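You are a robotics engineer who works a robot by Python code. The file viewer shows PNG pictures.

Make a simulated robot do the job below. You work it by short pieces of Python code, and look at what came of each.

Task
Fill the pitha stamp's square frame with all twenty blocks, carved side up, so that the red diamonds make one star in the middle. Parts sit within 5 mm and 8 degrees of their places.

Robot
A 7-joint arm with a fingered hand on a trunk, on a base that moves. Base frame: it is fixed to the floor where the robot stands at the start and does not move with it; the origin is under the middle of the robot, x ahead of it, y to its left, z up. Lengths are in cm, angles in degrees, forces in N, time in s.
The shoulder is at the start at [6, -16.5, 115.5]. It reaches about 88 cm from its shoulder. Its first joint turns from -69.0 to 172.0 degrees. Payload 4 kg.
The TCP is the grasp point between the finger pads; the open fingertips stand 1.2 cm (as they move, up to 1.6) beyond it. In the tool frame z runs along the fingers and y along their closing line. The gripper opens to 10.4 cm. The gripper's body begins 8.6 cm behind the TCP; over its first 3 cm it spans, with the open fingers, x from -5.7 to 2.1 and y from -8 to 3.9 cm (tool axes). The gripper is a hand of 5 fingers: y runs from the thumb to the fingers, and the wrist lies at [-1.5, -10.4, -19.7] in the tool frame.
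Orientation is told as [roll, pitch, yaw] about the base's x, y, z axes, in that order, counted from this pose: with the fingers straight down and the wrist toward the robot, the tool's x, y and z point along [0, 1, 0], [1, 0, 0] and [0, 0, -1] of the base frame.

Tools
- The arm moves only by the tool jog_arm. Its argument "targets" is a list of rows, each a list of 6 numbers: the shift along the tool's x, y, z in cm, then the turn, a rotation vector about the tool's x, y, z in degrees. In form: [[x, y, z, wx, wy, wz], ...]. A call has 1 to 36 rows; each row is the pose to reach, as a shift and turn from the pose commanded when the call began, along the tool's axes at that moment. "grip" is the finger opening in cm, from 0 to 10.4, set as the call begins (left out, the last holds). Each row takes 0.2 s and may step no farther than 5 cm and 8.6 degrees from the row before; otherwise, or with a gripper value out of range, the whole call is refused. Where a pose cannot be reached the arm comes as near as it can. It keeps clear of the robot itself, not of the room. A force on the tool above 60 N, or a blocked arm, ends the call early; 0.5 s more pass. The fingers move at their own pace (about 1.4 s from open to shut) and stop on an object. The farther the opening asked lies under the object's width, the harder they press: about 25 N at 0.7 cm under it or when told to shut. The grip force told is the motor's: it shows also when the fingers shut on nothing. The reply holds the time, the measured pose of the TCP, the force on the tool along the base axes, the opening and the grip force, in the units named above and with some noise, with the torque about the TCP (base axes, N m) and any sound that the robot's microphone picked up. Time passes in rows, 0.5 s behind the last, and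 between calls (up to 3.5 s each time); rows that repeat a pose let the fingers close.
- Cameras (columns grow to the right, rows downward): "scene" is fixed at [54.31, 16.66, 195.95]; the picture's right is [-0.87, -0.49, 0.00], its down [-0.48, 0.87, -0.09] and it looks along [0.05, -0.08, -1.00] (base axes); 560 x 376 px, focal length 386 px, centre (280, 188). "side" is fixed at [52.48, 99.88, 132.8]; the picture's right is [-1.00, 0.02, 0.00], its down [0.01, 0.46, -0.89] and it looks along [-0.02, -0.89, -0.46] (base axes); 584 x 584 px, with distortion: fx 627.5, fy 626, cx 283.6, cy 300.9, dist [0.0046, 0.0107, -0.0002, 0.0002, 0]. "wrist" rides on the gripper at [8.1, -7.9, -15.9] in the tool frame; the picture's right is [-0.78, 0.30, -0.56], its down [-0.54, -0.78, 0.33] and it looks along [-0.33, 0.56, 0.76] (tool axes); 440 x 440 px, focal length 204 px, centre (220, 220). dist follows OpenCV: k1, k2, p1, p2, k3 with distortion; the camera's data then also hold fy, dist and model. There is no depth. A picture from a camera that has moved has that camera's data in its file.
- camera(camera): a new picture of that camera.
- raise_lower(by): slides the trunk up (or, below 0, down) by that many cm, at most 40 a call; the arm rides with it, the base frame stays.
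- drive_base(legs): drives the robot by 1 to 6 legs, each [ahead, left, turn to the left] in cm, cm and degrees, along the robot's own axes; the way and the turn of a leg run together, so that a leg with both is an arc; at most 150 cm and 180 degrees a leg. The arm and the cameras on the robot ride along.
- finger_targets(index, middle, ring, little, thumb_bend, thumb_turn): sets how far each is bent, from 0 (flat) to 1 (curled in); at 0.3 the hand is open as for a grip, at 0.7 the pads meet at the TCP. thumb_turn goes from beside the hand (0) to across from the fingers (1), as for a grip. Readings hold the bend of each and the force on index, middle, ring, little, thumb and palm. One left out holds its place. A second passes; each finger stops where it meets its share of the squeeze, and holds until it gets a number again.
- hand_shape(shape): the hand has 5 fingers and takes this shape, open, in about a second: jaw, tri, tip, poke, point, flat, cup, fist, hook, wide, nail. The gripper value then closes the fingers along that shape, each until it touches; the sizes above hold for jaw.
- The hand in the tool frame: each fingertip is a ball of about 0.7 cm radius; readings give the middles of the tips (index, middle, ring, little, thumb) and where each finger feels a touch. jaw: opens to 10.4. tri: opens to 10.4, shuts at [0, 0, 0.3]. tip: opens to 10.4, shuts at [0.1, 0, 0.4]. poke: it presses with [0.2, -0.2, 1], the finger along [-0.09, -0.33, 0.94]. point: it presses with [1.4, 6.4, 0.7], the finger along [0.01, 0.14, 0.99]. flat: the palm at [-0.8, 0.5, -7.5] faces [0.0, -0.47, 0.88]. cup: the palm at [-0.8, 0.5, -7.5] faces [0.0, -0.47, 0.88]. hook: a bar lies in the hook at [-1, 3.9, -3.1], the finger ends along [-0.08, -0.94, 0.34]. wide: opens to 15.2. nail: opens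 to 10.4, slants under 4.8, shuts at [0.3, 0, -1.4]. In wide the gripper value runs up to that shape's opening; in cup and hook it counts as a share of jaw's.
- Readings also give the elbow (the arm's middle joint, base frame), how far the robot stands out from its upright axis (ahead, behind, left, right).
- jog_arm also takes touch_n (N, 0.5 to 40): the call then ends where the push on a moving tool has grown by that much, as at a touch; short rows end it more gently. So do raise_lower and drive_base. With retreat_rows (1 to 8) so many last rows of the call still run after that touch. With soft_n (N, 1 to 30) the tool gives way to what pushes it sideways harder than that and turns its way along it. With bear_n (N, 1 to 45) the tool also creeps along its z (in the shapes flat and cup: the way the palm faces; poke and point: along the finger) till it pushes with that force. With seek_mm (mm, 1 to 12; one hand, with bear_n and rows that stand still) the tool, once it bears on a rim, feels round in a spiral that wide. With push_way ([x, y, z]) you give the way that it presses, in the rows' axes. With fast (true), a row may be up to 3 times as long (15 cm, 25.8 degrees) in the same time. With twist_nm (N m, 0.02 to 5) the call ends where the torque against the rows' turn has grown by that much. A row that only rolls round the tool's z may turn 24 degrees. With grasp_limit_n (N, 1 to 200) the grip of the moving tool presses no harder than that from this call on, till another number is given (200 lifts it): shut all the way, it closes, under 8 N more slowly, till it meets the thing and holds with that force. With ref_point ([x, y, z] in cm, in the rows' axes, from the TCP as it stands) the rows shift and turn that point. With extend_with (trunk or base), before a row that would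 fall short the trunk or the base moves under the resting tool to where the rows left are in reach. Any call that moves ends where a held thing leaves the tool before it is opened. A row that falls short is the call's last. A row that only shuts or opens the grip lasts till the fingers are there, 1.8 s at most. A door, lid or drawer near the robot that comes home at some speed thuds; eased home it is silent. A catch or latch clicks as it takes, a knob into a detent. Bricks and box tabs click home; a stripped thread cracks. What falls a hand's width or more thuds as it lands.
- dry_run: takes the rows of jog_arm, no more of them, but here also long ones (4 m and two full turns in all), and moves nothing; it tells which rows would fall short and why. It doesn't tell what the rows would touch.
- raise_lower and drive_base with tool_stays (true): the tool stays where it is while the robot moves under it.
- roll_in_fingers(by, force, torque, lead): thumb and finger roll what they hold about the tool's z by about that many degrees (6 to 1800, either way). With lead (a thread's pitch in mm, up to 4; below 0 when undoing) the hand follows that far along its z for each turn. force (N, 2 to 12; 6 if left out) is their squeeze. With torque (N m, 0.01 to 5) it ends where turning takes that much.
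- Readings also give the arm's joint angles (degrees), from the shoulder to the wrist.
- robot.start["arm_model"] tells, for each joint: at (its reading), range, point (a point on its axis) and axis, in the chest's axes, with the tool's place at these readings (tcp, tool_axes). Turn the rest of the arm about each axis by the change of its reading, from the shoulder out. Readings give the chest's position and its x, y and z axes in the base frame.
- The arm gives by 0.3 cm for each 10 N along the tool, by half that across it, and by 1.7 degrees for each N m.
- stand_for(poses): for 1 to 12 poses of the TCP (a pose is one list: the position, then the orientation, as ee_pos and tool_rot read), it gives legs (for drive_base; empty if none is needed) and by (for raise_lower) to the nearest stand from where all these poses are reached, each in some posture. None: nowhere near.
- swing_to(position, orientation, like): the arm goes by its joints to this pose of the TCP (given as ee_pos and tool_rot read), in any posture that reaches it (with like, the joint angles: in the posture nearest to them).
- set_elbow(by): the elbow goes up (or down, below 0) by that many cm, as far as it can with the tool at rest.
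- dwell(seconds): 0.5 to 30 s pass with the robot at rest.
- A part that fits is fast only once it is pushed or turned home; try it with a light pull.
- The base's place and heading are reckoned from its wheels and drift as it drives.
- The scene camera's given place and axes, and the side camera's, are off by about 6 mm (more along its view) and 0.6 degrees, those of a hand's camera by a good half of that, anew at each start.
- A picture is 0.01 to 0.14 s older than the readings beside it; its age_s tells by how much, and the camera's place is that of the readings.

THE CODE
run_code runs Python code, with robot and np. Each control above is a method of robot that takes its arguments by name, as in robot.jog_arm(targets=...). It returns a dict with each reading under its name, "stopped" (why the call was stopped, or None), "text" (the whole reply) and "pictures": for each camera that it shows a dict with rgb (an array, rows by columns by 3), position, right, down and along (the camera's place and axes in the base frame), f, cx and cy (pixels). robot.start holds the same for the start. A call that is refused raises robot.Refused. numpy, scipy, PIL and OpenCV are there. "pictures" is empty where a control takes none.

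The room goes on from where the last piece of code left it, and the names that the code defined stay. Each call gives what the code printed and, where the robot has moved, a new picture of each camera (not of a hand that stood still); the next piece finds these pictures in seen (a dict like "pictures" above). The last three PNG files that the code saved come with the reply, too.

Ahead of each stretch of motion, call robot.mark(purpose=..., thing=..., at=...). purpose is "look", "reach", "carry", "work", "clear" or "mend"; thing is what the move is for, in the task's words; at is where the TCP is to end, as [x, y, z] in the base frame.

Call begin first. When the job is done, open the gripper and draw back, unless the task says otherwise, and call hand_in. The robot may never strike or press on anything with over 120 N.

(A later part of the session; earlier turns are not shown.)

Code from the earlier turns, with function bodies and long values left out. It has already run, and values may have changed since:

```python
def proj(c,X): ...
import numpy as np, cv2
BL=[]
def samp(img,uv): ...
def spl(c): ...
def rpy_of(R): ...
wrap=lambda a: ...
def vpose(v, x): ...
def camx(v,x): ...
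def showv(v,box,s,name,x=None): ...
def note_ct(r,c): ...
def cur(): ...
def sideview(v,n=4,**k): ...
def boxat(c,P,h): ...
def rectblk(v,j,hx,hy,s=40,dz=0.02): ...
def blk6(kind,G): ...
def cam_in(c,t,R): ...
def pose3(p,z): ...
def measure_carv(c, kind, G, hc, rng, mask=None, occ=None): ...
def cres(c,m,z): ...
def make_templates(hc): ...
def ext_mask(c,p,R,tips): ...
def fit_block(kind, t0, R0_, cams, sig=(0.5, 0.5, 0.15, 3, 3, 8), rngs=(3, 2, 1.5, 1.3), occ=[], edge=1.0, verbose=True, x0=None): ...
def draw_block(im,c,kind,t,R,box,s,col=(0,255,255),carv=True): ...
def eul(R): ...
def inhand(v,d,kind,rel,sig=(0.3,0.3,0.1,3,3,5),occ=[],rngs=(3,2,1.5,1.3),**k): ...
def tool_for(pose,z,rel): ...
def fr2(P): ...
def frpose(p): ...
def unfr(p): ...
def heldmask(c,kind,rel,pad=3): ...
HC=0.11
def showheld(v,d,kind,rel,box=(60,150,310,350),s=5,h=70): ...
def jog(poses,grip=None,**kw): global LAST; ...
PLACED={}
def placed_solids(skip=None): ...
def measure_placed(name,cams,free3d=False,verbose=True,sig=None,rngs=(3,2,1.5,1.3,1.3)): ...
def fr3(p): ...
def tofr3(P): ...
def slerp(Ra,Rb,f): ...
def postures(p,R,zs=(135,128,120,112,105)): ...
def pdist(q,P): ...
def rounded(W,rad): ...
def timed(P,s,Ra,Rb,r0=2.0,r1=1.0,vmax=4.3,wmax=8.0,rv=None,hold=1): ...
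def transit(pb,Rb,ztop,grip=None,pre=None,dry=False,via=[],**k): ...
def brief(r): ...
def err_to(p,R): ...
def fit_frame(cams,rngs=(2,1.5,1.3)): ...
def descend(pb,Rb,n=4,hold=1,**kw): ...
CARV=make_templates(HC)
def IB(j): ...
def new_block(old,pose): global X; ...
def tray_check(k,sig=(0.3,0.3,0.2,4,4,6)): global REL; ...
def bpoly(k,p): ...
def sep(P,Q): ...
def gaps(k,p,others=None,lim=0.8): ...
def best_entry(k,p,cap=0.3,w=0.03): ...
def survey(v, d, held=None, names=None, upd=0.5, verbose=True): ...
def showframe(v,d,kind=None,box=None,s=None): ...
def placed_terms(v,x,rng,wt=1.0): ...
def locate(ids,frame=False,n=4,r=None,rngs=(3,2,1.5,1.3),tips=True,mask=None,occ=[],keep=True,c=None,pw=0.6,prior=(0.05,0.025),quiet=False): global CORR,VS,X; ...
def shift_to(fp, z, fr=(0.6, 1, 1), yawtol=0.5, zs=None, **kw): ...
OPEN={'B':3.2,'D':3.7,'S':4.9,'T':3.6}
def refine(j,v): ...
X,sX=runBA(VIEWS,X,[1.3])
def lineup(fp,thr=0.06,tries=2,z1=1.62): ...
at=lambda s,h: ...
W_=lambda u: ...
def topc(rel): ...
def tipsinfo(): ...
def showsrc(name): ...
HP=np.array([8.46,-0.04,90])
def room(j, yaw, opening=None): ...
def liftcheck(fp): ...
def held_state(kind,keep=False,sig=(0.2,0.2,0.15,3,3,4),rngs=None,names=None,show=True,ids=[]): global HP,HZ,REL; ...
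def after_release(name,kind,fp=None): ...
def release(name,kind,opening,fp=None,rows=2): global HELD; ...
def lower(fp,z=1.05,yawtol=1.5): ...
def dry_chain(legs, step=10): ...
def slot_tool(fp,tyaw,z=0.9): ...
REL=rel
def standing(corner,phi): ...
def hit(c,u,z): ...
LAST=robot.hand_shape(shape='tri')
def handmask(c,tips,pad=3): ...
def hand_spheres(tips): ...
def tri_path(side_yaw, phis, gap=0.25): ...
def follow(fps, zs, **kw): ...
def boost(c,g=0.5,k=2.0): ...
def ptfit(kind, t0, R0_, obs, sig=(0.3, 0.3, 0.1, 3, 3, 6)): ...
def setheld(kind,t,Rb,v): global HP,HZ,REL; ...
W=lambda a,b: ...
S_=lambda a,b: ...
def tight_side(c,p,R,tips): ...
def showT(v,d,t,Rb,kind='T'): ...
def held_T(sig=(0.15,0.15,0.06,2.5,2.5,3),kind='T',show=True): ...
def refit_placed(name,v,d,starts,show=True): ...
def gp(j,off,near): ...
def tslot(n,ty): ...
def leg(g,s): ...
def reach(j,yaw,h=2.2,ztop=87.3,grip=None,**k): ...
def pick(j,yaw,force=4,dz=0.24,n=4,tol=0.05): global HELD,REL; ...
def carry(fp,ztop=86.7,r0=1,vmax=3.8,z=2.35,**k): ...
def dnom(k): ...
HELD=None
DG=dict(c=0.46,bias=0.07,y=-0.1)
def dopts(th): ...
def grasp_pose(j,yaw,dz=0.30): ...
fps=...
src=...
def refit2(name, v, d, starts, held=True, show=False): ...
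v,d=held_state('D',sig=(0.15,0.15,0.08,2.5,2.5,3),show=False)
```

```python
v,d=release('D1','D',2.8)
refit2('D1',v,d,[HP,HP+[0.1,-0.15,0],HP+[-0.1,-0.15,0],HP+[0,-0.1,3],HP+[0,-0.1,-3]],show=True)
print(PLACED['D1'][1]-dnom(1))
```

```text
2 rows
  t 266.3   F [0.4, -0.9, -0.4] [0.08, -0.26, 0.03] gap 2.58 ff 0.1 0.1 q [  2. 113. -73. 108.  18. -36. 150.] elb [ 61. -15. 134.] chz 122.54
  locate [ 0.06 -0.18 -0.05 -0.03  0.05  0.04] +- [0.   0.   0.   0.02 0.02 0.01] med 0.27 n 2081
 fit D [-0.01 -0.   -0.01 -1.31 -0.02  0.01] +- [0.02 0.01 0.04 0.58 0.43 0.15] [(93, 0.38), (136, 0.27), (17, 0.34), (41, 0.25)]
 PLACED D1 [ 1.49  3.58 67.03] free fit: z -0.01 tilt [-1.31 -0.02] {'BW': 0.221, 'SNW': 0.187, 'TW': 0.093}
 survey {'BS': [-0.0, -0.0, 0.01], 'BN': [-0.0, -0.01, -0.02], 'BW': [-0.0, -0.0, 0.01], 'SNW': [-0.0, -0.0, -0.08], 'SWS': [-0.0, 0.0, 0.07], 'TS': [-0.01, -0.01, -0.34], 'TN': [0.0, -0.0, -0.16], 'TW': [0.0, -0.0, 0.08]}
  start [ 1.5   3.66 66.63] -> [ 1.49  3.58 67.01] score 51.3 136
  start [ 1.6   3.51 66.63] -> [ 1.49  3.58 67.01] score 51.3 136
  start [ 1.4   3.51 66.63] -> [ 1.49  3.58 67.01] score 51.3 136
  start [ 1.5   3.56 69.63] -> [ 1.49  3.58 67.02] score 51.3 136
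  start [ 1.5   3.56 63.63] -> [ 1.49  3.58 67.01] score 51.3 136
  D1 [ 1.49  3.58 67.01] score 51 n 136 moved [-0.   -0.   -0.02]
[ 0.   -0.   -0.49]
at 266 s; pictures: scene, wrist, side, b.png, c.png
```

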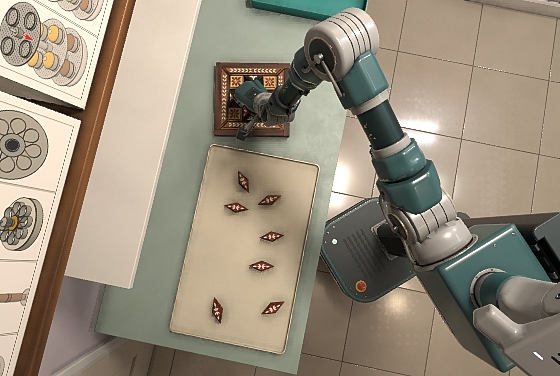

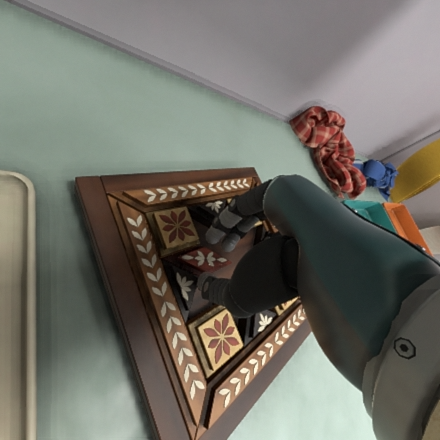

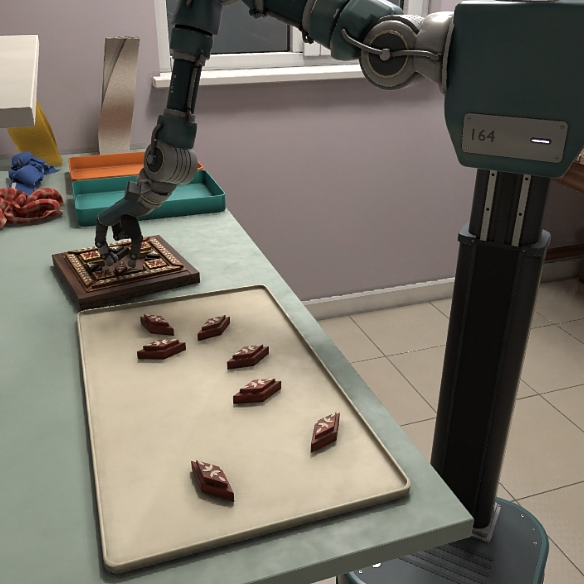

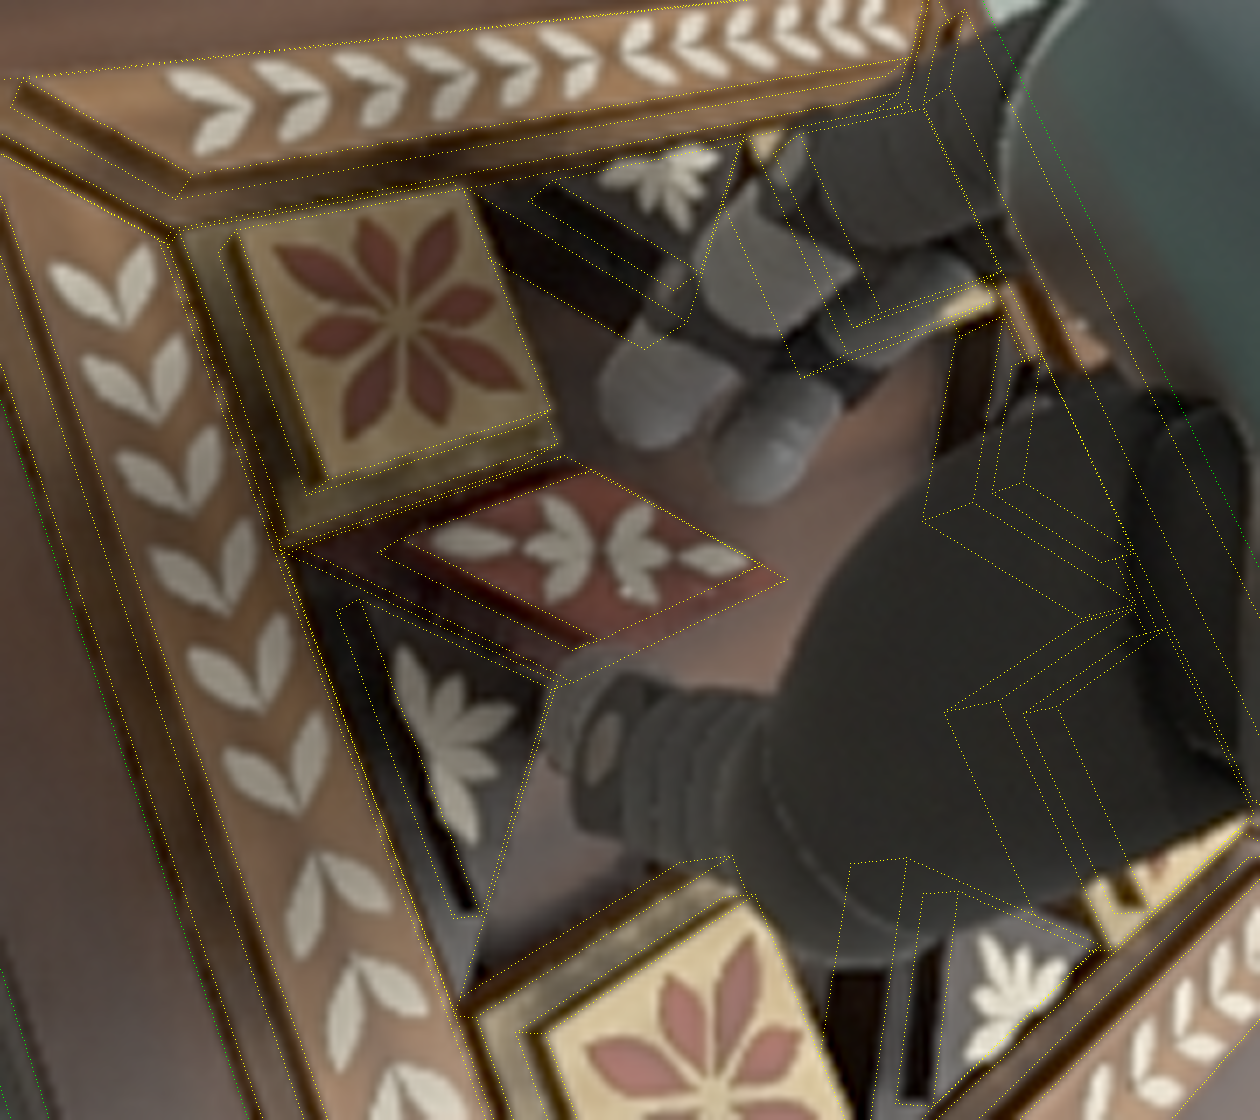

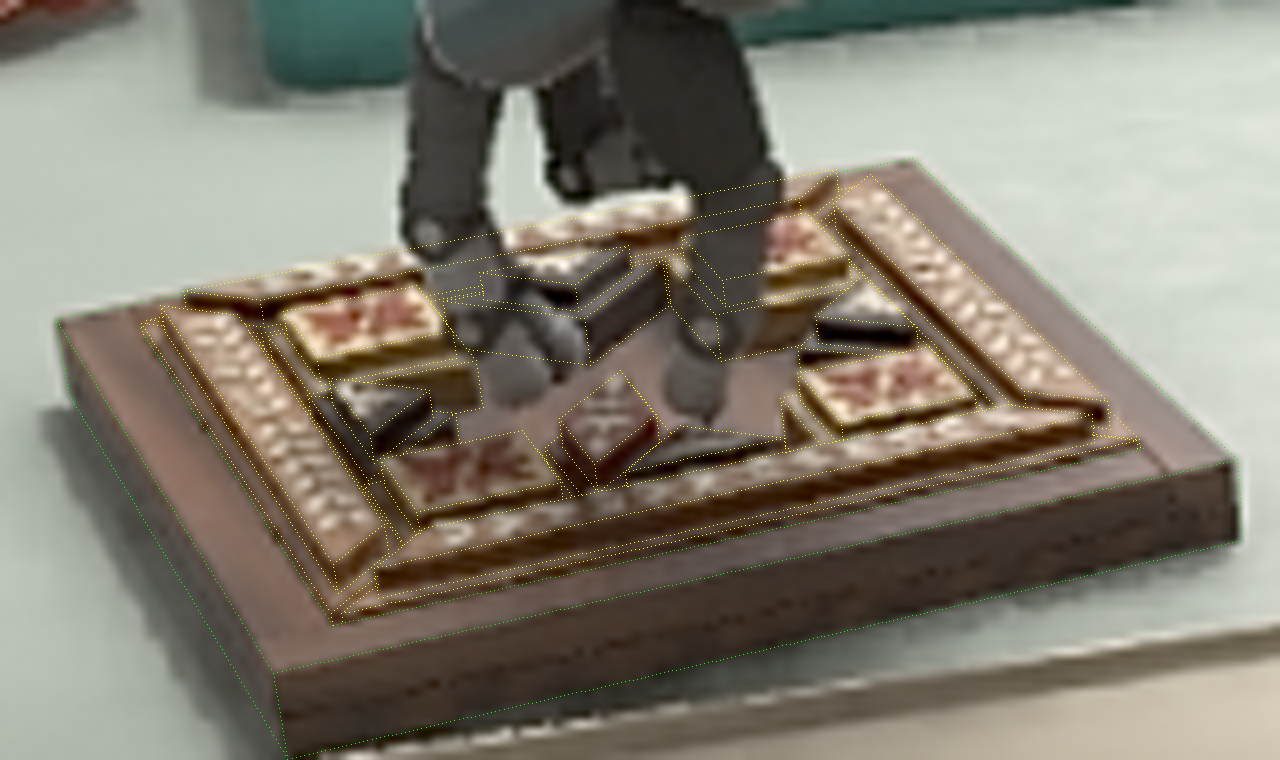

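```python
for n in PLACED: print(n,PLACED[n][1])
for k in range(8):
    if k!=1: print('D%d'%k,gaps('D',dnom(k),lim=0.5))
plan=[(1,117.5,0,90),(22,87.5,7,45),(0,33,6,0),(6,22,5,-45),(6,67,5,0),(7,124,4,90),(3,102,3,45),(5,95,2,0)]
prev=[]
for j,y,k,ty in plan:
    pg,Rg=grasp_pose(j,y); s=slot_tool(dnom(k),ty,1.0); sh=(s[0]+[0,0,3],s[1])
    print(j,k,room(j,y),dry_chain(prev+[(pg+[0,0,4],Rg),(pg,Rg),(pg+[0,0,4],Rg),sh,s]))
    if y!=22: prev=[sh]
```

```text
BS [ -8.44   0.07 -90.02]
BE [-0.03 -8.48  0.01]
BN [ 8.43 -0.03 90.04]
BW [ -0.06   8.4  180.03]
SNW [ 5.17  5.02 89.35]
SEN [ 4.96 -5.04 90.13]
SWS [-4.92  5.   89.31]
SSE [-5.17 -4.96 90.35]
TS [ -5.93   0.12 -89.05]
TN [ 5.88 -0.06 90.14]
TE [-0.21 -5.95 -0.95]
TW [   0.15    6.07 -179.75]
D1 [ 1.49  3.58 67.01]
D0 {'BN': 0.243, 'SNW': 0.042, 'TN': 0.108, 'D1': 0.102}
D2 {'BW': 0.204, 'SWS': -0.066, 'TW': 0.299, 'D1': 0.083}
D3 {'BS': 0.246, 'SWS': 0.012, 'TS': -0.0, 'D1': 0.176}
D4 {'BS': 0.248, 'SSE': -0.014, 'TS': 0.139, 'D1': 0.198}
D5 {'BE': 0.287, 'SSE': 0.199, 'TE': -0.077, 'D1': 0.138}
D6 {'BE': 0.286, 'SEN': -0.001, 'TE': 0.249, 'D1': 0.215}
D7 {'BN': 0.247, 'SEN': 0.073, 'TN': 0.023, 'D1': 0.214}
1 0 ([62.4, 10.3, 83.0], np.float64(117.5), [(5.52, 22), (5.71, 0)]) (12, 'every row is in reach')
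22 7 ([70.0, 16.8, 83.0], np.float64(87.5), [(8.07, 0), (3.44, 0)]) (16, 'every row is in reach')
0 6 ([71.8, 8.6, 83.0], np.float64(32.8), [(6.47, 22), (6.7, 1)]) (13, 'every row is in reach')
6 5 ([59.8, 44.6, 83.0], np.float64(22.2), [(14.89, 7), (10.2, 7)]) (19, 'every row is in reach')
6 5 ([59.2, 45.3, 83.0], np.float64(67.2), [(14.06, 7), (10.58, 7)]) (19, 'every row is in reach')
7 4 ([46.3, 37.1, 83.0], np.float64(123.7), [(13.04, 5), (8.43, 5)]) (19, 'every row is in reach')
3 3 ([56.6, 19.2, 83.0], np.float64(102.5), [(5.13, 5), (6.85, 1)]) (17, 'every row is in reach')
5 2 ([55.1, 28.1, 83.0], np.float64(95.2), [(9.35, 7), (5.14, 3)]) (17, 'every row is in reach')
at 266 s; pictures: scene, wrist, side
```

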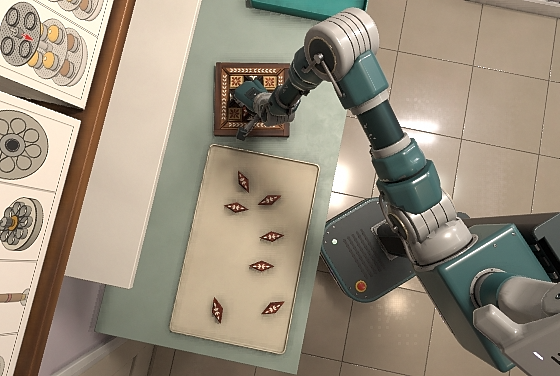

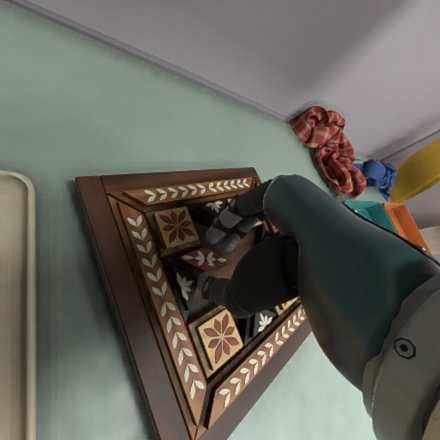

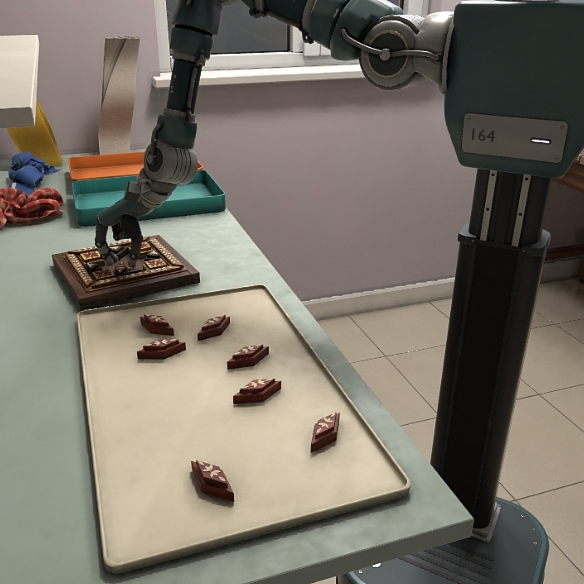

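```python
v=reach(1,117.5); refine(1,v)
print(LAST['finger_gap'])
```

```text
21 rows
  t 270.6   F [0.3, -0.7, 0.0]  gap 2.8 ff 0.0 0.0 q [  82.  106. -118.  113.  -56.   38.   99.] elb [ 58. -23. 123.] chz 122.68
  locate [-0.08  0.11 -0.03 -0.05  0.01  0.01] +- [0.   0.01 0.01 0.02 0.02 0.01] med 0.64 n 477
  error in tool axes [0.08 0.28 0.07] [-0.01 -0.12 -0.13]
  refine 1 [-0.01 -0.02 -0.25]
2.8
at 271 s; pictures: scene, wrist, side
```

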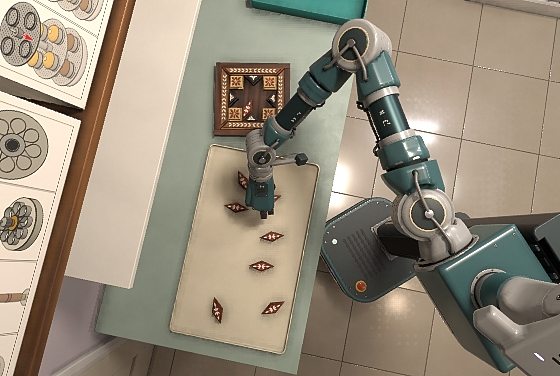

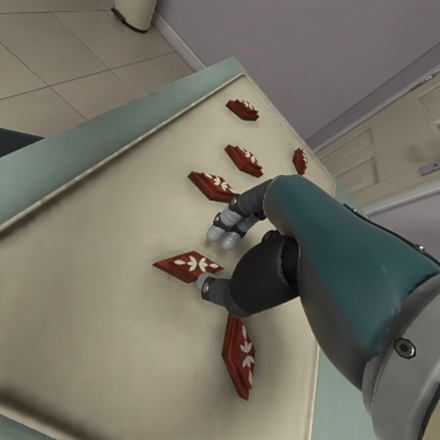

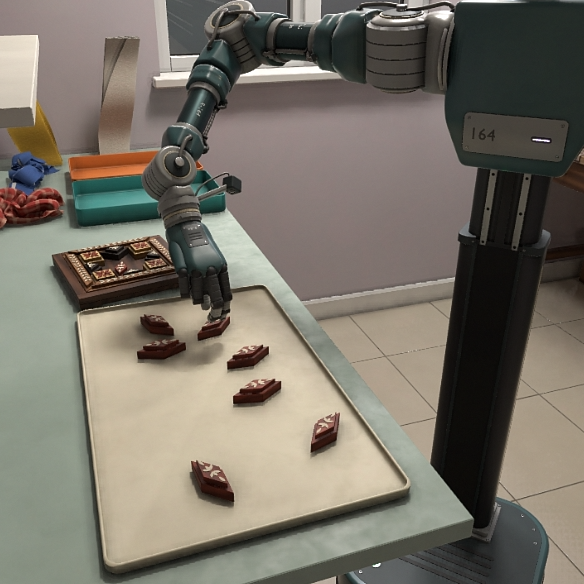

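```python
OPEN['D']=3.35; DG['bias']=0.03
v,d=pick(1,117.5,force=3.5,dz=0.28)
t=LAST['touch']; print(topc(REL))
fp=dnom(0)+[-0.2,-0.2,0]
good=min(LAST['finger forces'][i] for i in (0,1,4))>0.7 and all(t[i] is not None and t[i][2]<0.95 for i in (0,1,4))
if good: ok=liftcheck(fp)
```

```text
5 rows
  t 271.8   F [-0.5, -0.3, 0.7]  gap 3.33 ff 0.0 0.1 q [  82.  103. -122.  110.  -52.   35.   94.] elb [ 58. -22. 122.] chz 122.68
  locate [-0.02  0.13 -0.03 -0.06  0.01 -0.  ] +- [0.   0.   0.01 0.02 0.02 0.01] med 0.59 n 504
  error in tool axes [-0.06 -0.18 -0.03] [-0.12 -0.19  0.23]
  open tips [[0.93, 2.44, 0.35], [-0.81, 2.43, 0.43], [0.01, -2.48, 0.31]]
7 rows
  t 273.5   F [1.1, 1.2, 0.6] [-0.03, 0.26, 0.74] gap 1.7 ff 2.7 4.0 q [  82.  103. -122.  111.  -53.   35.   95.] elb [ 58. -22. 122.] chz 122.68
   ['touch: [[0.92, 0.91, 0.53], [-0.73, 1.17, 0.7], -, -, [0.04, -1.37, 0.45]]']
  locate [-0.19  0.05 -0.05 -0.05  0.02 -0.02] +- [0.01 0.01 0.01 0.02 0.02 0.01] med 0.70 n 400
  error in tool axes [-0.05 -0.03 -0.06] [-0.14 -0.18  0.26]
 fit D [ 0.06  0.12 -0.01 -0.02  0.05  1.7 ] +- [0.01 0.01 0.01 0.22 0.29 0.11] [(83, 0.29), (119, 0.3), (23, 0.26)]
 block at [62.    9.87 80.63] [  -0.02    0.05 -128.5 ]  top centre in tool [ 0.55 -0.21  0.34]
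[2.7, 1.8, 0.0, 0.1, 4.0, 0.1] 3.7 [[0.88, 1.41, 0.4], [-0.93, 1.52, 0.42], [-0.11, -1.78, 0.29]]
[ 0.55 -0.21  0.34]
3 rows
  t 274.6   F [0.3, 0.1, 0.0]  gap 1.7 ff 2.3 3.9 q [  81.  105. -119.  112.  -54.   36.   97.] elb [ 58. -22. 123.] chz 122.68
   ['touch: [[0.91, 0.81, 0.5], [-0.65, 1.16, 0.67], -, -, [0.11, -1.32, 0.44]]']
  locate [ 0.07 -0.    0.04 -0.03 -0.01 -0.03] +- [0.01 0.01 0.01 0.02 0.02 0.01] med 0.62 n 388
 fit D [ 0.   -0.   -0.02  0.1   0.53 -0.36] +- [0.01 0.01 0.01 0.23 0.33 0.12] [(74, 0.33), (100, 0.29), (22, 0.26)]
 block at [61.99  9.92 81.92] [   0.07    0.48 -128.85]  top centre in tool [ 0.55 -0.21  0.36]
 lift: slid 0.02 turned [-0.12 -0.53  0.35] OK
at 275 s; pictures: scene, wrist, side, b.png, c.png
```

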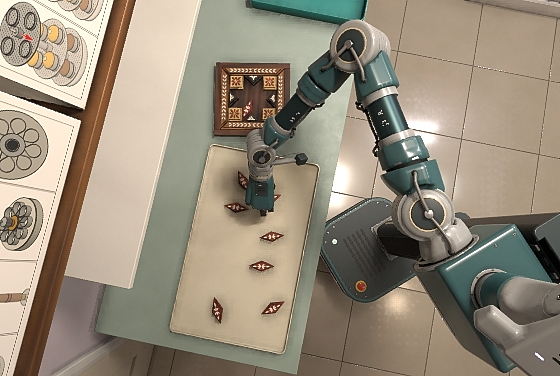

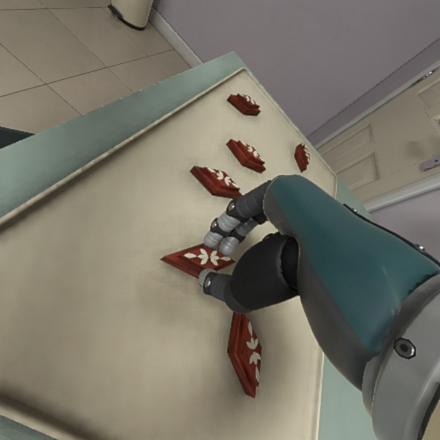

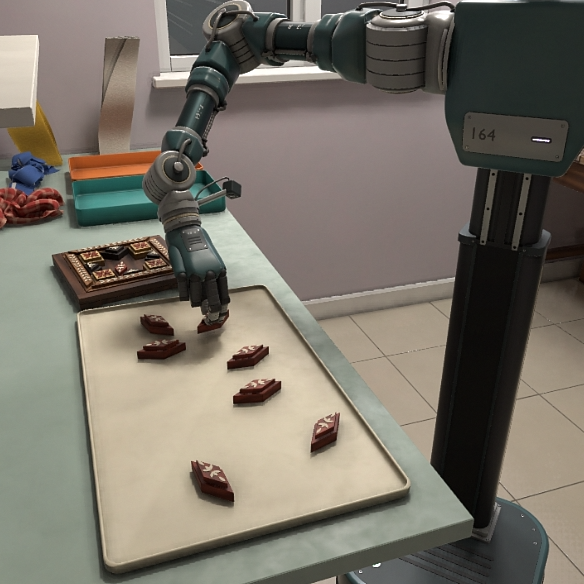

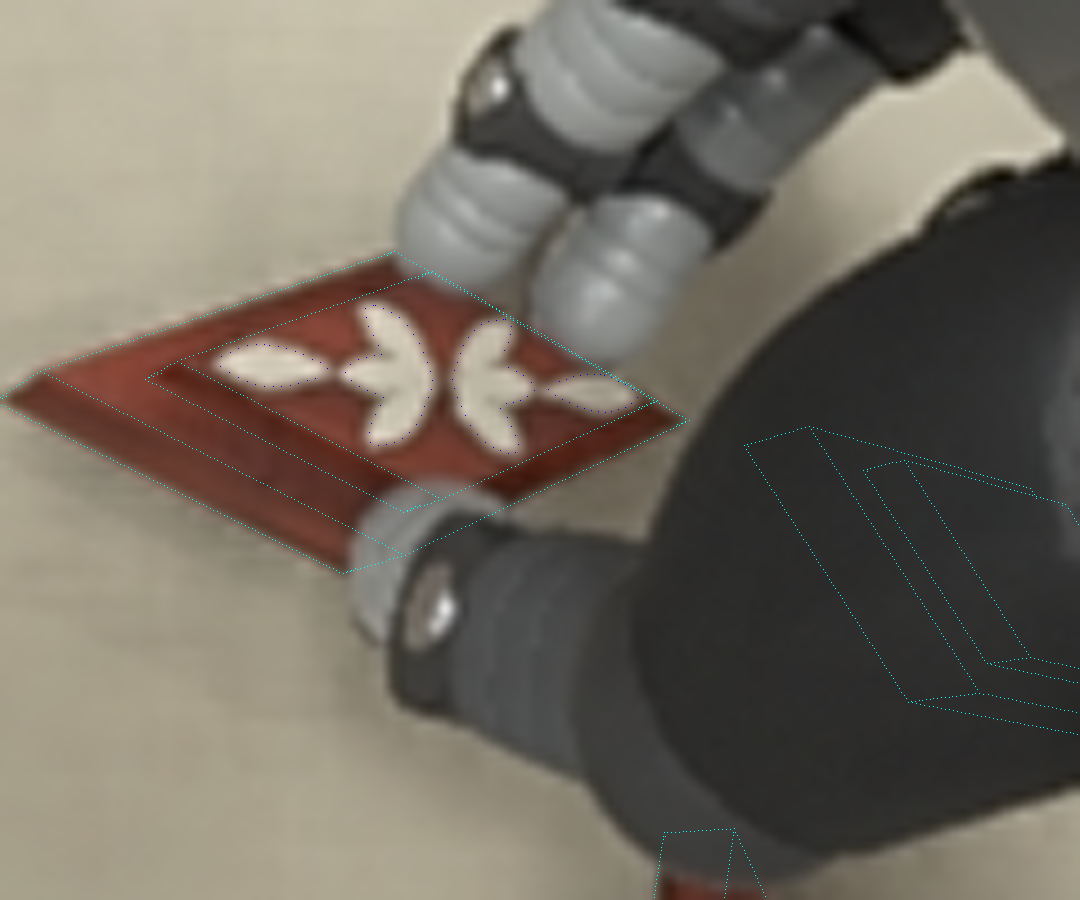

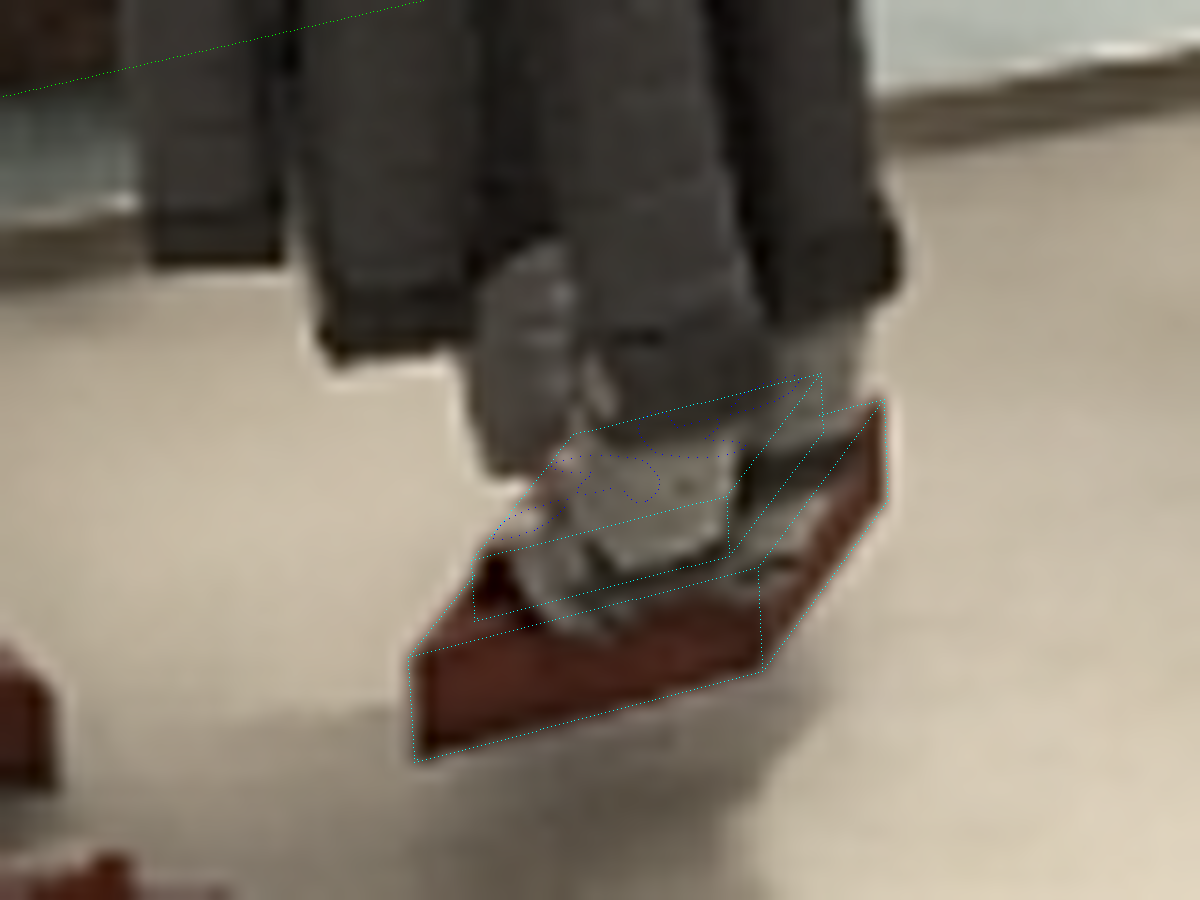

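```python
src='''
def dpose(k,off=(0,0),tyaw=None):
    # nominal pose of slot k plus an offset, its yaw chosen (mod 180) so that the tool ends near tyaw (world), or nearest to the held yaw
    q=dnom(k); q[:2]+=off; p0,Ra=cur(); yb=eul(Ra@REL[1])[2]; yt=rpy_of(Ra)[2]; tyaw=yt if tyaw is None else tyaw
    q[2]=min((q[2],q[2]-180),key=lambda a:abs(wrap(a+X[27]-yb+yt-tyaw))); return q
def dgaps(q): return gaps('D',q,lim=0.6)
SIGH=(0.15,0.15,0.08,2.5,2.5,3)
def dpick(j,yaw,k,tyaw):
    v,d=pick(j,yaw,force=3.5,dz=0.28); t=LAST['touch']
    good=min(LAST['finger forces'][i] for i in (0,1,4))>0.7 and all(t[i] is not None and t[i][2]<0.95 for i in (0,1,4))
    return liftcheck(dpose(k,tyaw=tyaw)) if good else False
'''
open('lib50.py','w').write(src); exec(src)
n=np.array([1,-1])/np.sqrt(2)
fp=dpose(0,np.array([-0.2,-0.2])+0.1*n,118); print(fp,dgaps(fp))
v,d=carry(fp)
```

```text
[   3.46    1.21 -157.5 ] {'BN': 0.372, 'SNW': 0.314, 'TN': 0.009, 'D1': 0.204}
13 rows
  t 277.8   F [-0.1, 0.4, -0.3]  gap 1.67 ff 1.9 3.5 q [  80.   90. -134.   39.  -11.   84.   47.] elb [ 62. -16. 121.] chz 122.37
   ['touch: [[0.86, 0.86, 0.37], [-0.59, 1.06, 0.85], -, -, [0.21, -1.3, 0.38]]']
   [1.9, 1.5, 0.0, 0.0, 3.5, 0.1]
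  locate [-0.16 -0.   -0.01  0.07  0.04  0.09] +- [0.   0.   0.   0.02 0.01 0.01] med 0.36 n 2289
 fit D [ 0.06 -0.02 -0.02 -0.2  -0.36 -1.82] +- [0.01 0.01 0.02 0.31 0.41 0.16] [(77, 0.51), (109, 0.33), (23, 0.29)]
 block at [ 84.21 -11.67  83.57] [  -0.16   -0.37 -130.64]  top centre in tool [ 0.62 -0.22  0.37]
 survey {'BS': [0.01, 0.02, 0.12], 'BE': [-0.01, 0.01, 0.02], 'BN': [0.0, 0.02, -0.1], 'BW': [-0.01, 0.03, -0.09], 'SEN': [-0.01, -0.01, 0.06], 'SWS': [-0.01, -0.02, -0.1], 'SSE': [0.0, -0.01, 0.0], 'TS': [0.05, 0.01, 1.52], 'TE': [-0.01, 0.01, 0.42], 'TW': [0.01, -0.01, 0.06], 'D1': [-0.0, 0.01, 0.28]}
 IN FRAME [   3.64    1.07 -158.98] above floor 2.30 tilt [-0.16 -0.37] {'BN': 0.151, 'SNW': 0.483, 'TN': -0.313, 'D1': 0.382}
at 278 s; pictures: scene, wrist, side, b.png, c.png
```

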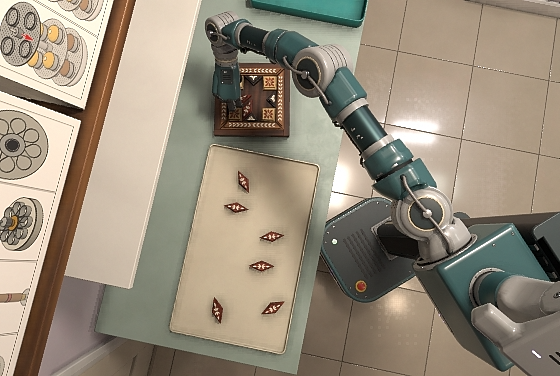

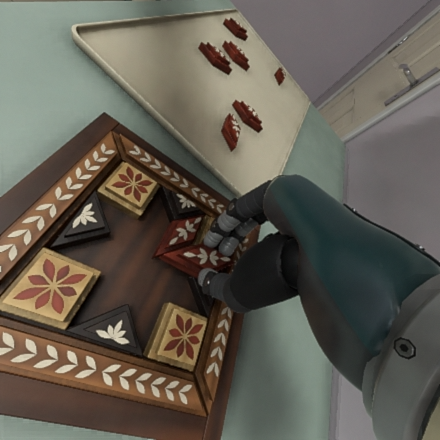

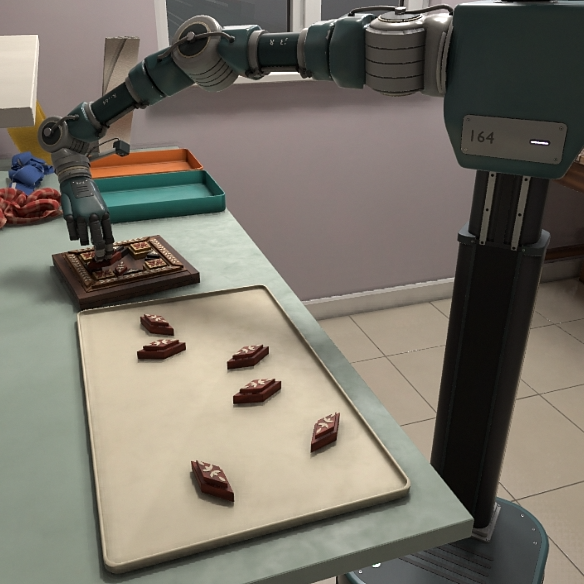

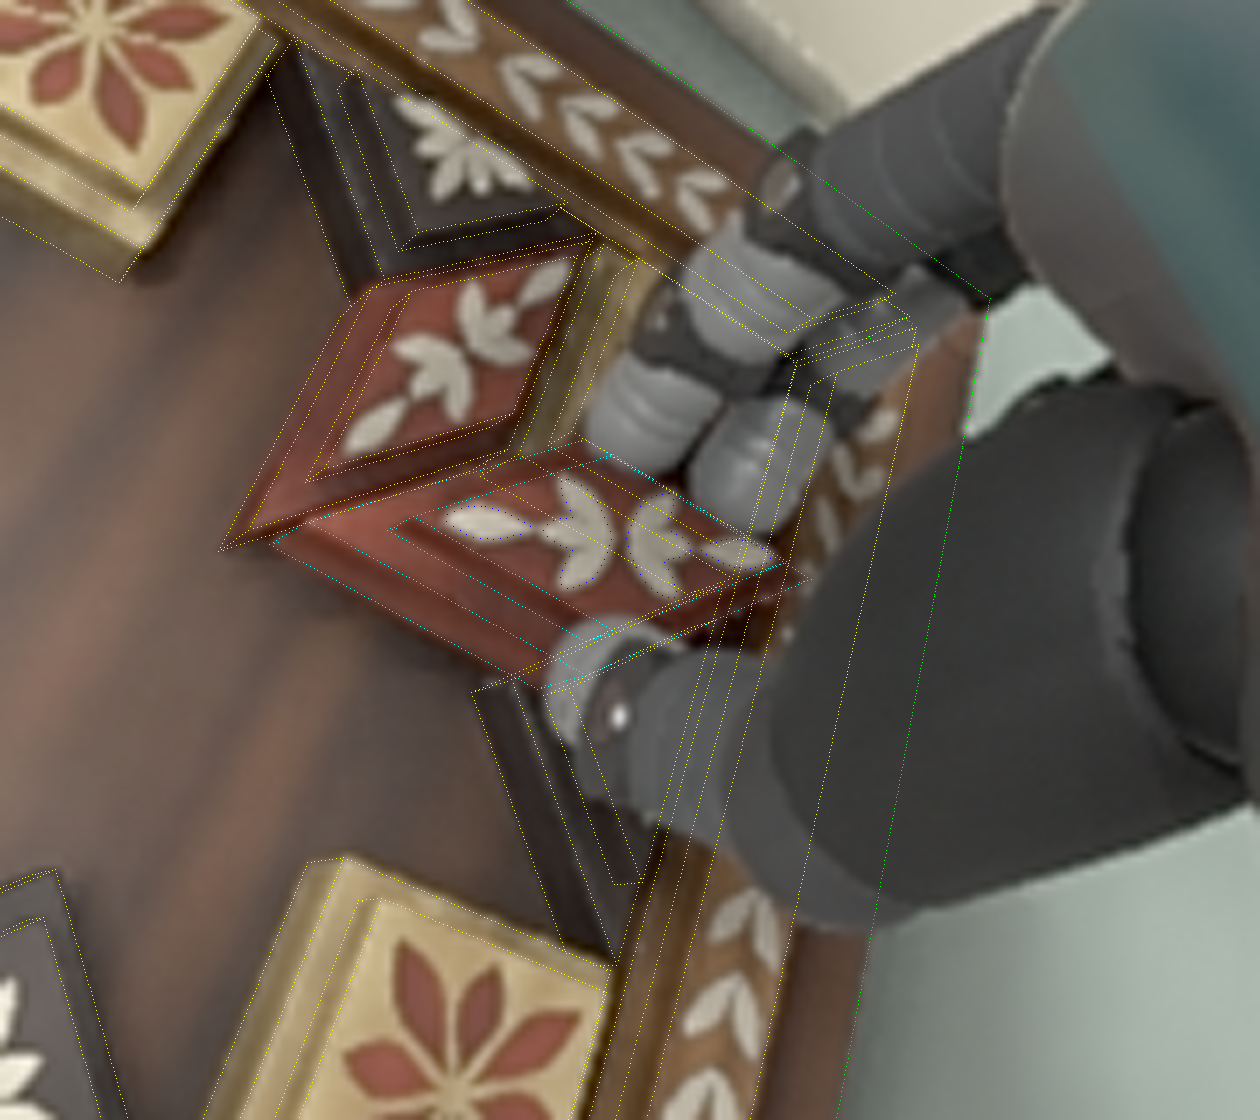

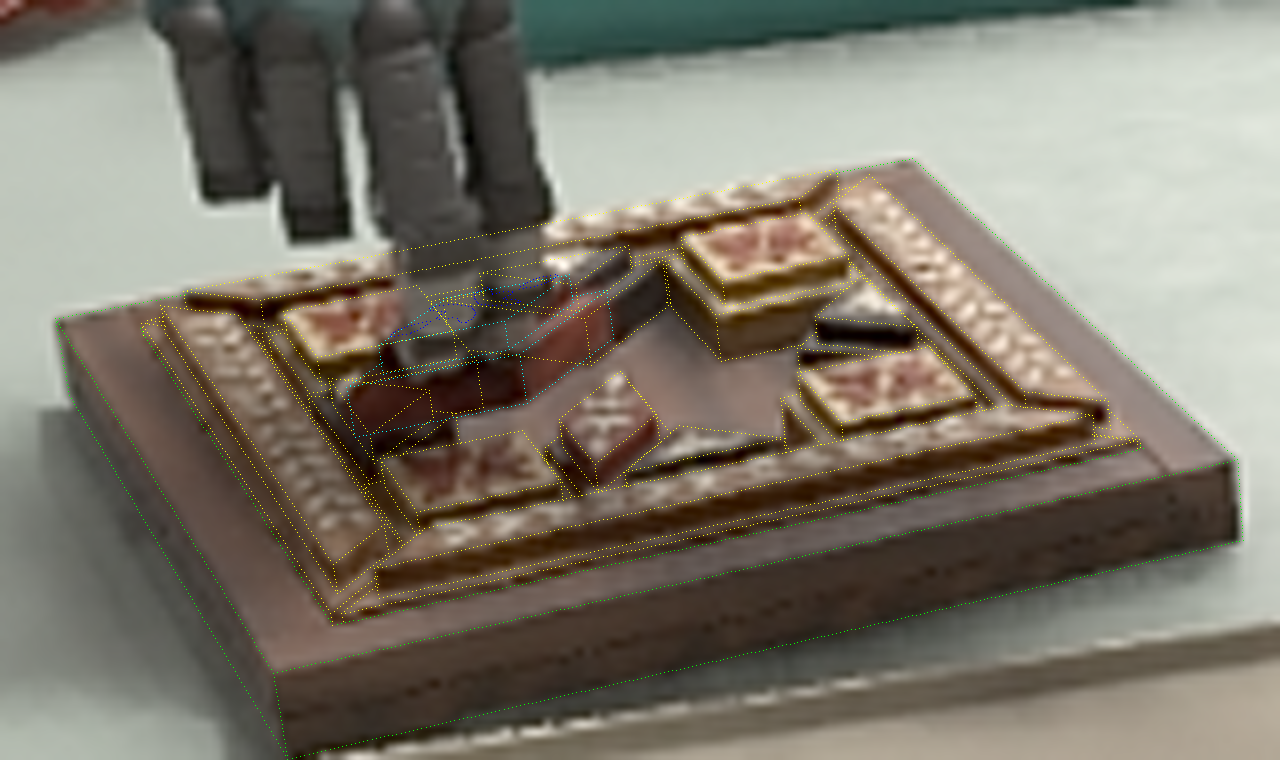

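```python
ch=np.array([-0.27,-0.27])
fps=[dpose(0,ch+s*n) for s in (0.25,0.35,0.68,0.68,0.3,0.1,0.1)]
r=follow(fps,[1.9,1.58,1.55,1.55,1.55,1.5,1.5],touch_n=2.5)
v,d=held_state('D',sig=SIGH,show=False)
refit2('TN',v,d,[PLACED['TN'][1],PLACED['TN'][1]+[0.13,-0.13,0],PLACED['TN'][1]+[0.2,-0.2,0]],show=True)
print(dgaps(HP)); showframe(v,d,'D')
```

```text
7 rows
  t 280.2   F [-0.8, 0.3, -0.3]  gap 1.57 ff 1.8 3.0 q [  79.   90. -135.   40.  -11.   83.   45.] elb [ 63. -16. 121.] chz 122.37
   ['touch: [[0.89, 0.91, 0.46], [-0.92, 0.99, 0.44], -, -, [0.02, -1.24, 0.43]]']
  locate [0.02 0.03 0.05 0.08 0.12 0.03] +- [0.   0.   0.   0.02 0.01 0.01] med 0.30 n 2267
 fit D [-0.06  0.02 -0.01 -0.76 -1.52  2.79] +- [0.01 0.01 0.02 0.33 0.41 0.15] [(77, 0.55), (105, 0.33), (14, 0.61)]
 block at [ 83.65 -11.74  82.94] [  -0.98   -1.79 -126.54]  top centre in tool [ 0.56 -0.21  0.38]
 survey {'BS': [0.0, 0.01, 0.04], 'BE': [-0.0, 0.0, -0.01], 'BN': [0.01, 0.01, -0.04], 'BW': [-0.0, 0.01, -0.04], 'SEN': [-0.0, -0.0, -0.03], 'SWS': [-0.01, -0.01, -0.08], 'SSE': [-0.0, -0.01, 0.01], 'TS': [0.02, 0.01, 0.83], 'TE': [-0.01, 0.01, 0.44], 'TW': [0.0, -0.01, -0.04], 'D1': [-0.0, 0.01, 0.31]}
 IN FRAME [   3.12    1.28 -154.87] above floor 1.67 tilt [-0.98 -1.79] {'BN': 0.785, 'SNW': 0.099, 'TN': 0.289, 'D1': -0.091}
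  start [ 5.88 -0.06 90.14] -> [ 5.82 -0.04 90.26] score 5.2 70
  start [ 6.01 -0.19 90.14] -> [ 6.07 -0.29 89.76] score 18.1 70
  start [ 6.08 -0.26 90.14] -> [ 6.07 -0.29 89.71] score 18.2 70
  TN [ 6.07 -0.29 89.71] score 18 n 70 moved [ 0.19 -0.23 -0.43]
{'SNW': 0.099, 'TN': 0.571, 'D1': -0.091}
at 280 s; pictures: scene, wrist, side, b.png, c.png
```

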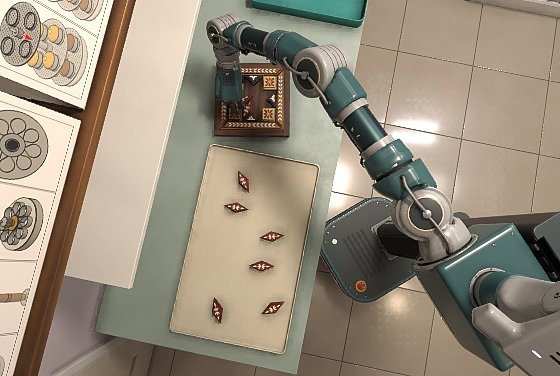

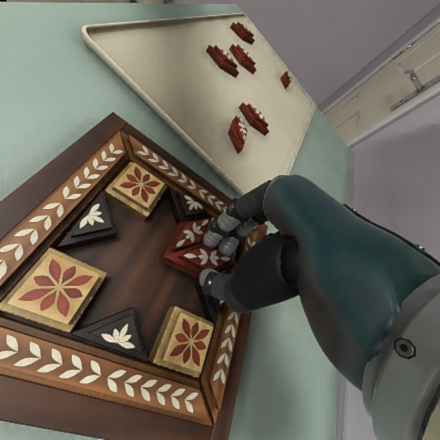

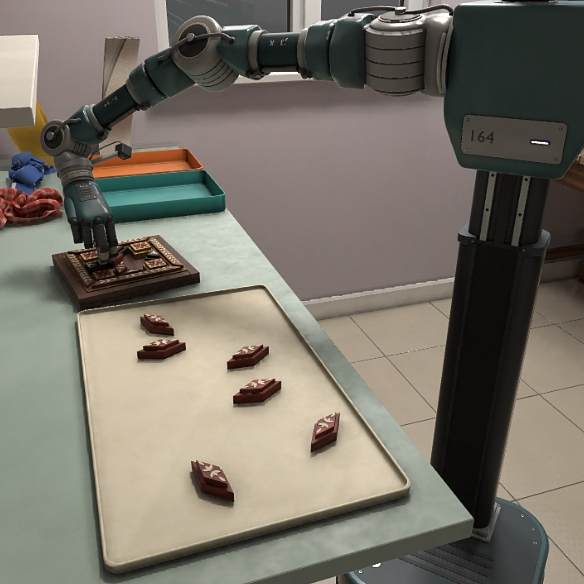

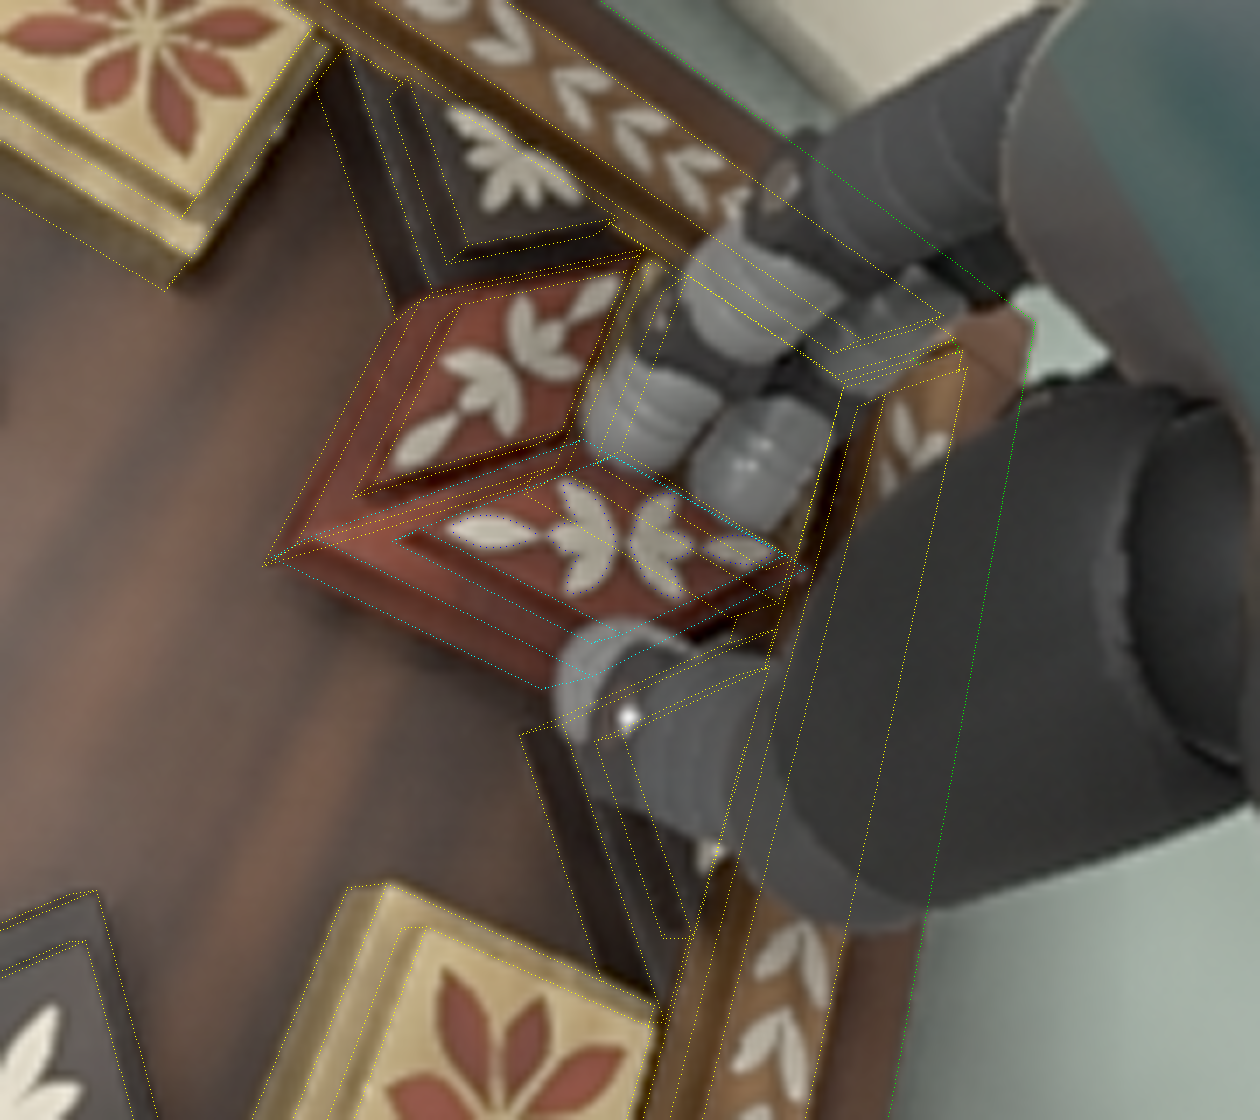

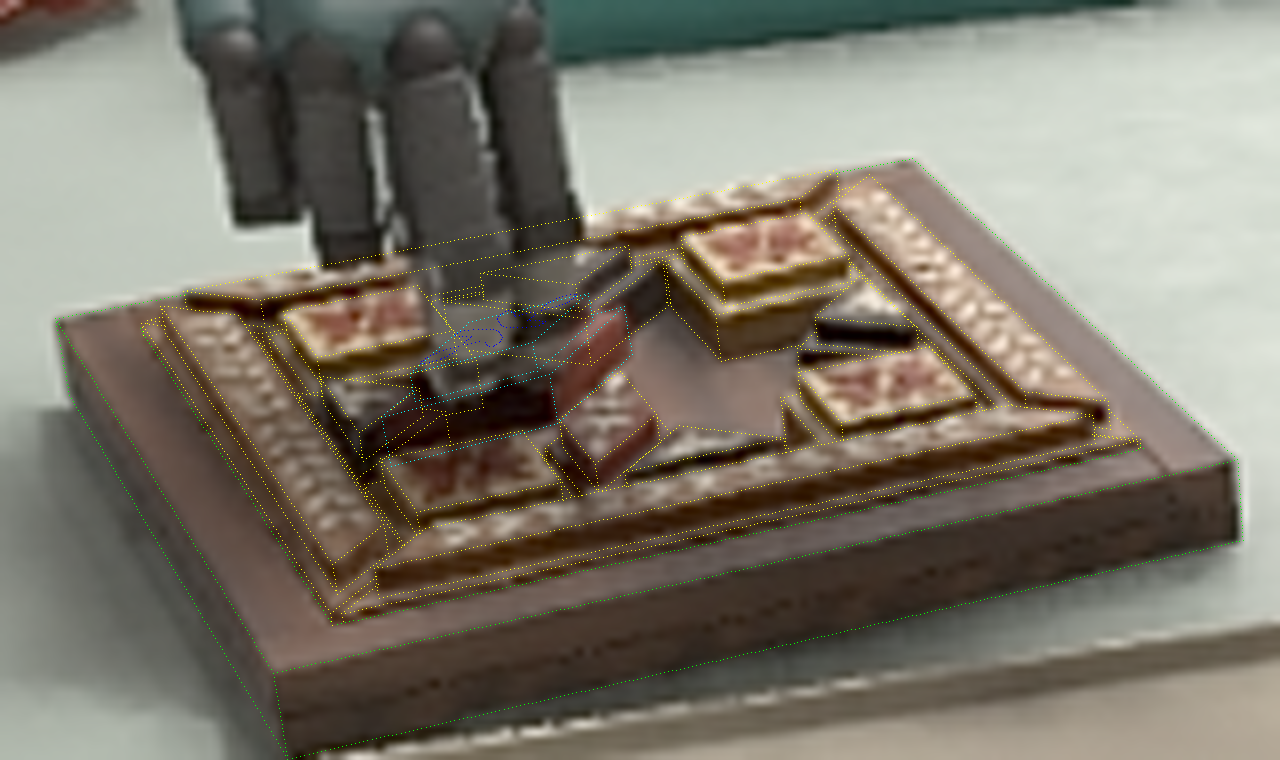

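```python
fp=dpose(0,np.array([-0.22,-0.22])+0.145*n); print(dgaps(fp))
r=shift_to(fp,1.5,fr=(0.7,1,1),yawtol=0.8,touch_n=2.5)
v,d=held_state('D',sig=SIGH,show=False)
```

```text
{'BN': 0.37, 'SNW': 0.366, 'TN': 0.256, 'D1': 0.26}
3 rows
  t 280.9   F [-0.3, 0.3, -0.8]  gap 1.58 ff 2.0 3.3 q [  78.   89. -136.   38.   -7.   82.   46.] elb [ 63. -15. 120.] chz 122.37
   ['touch: [[0.87, 0.87, 0.39], [-0.68, 1.03, 0.66], -, -, [0.14, -1.26, 0.43]]']
  locate [-0.03  0.08  0.09  0.08  0.05  0.05] +- [0.   0.   0.   0.02 0.01 0.01] med 0.29 n 2244
 fit D [ 0.06 -0.01  0.03  0.17  0.89 -1.72] +- [0.02 0.01 0.02 0.34 0.39 0.15] [(79, 0.47), (107, 0.36), (15, 0.23)]
 block at [ 84.05 -11.62  82.7 ] [  -0.95   -1.12 -131.03]  top centre in tool [ 0.62 -0.22  0.35]
 survey {'BS': [0.0, 0.01, 0.01], 'BE': [-0.0, 0.0, 0.01], 'BN': [0.01, 0.01, -0.07], 'BW': [-0.0, 0.0, -0.07], 'SEN': [-0.0, -0.0, 0.0], 'SWS': [-0.0, -0.0, -0.06], 'SSE': [0.0, -0.0, 0.03], 'TS': [0.02, 0.01, 0.47], 'TE': [-0.0, 0.0, 0.12], 'TW': [0.01, -0.01, 0.07], 'D1': [-0.0, 0.0, 0.08]}
 IN FRAME [   3.53    1.2  -159.37] above floor 1.43 tilt [-0.95 -1.12] {'BN': 0.267, 'SNW': 0.358, 'TN': 0.146, 'D1': 0.184}
at 281 s; pictures: scene, wrist, side
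```

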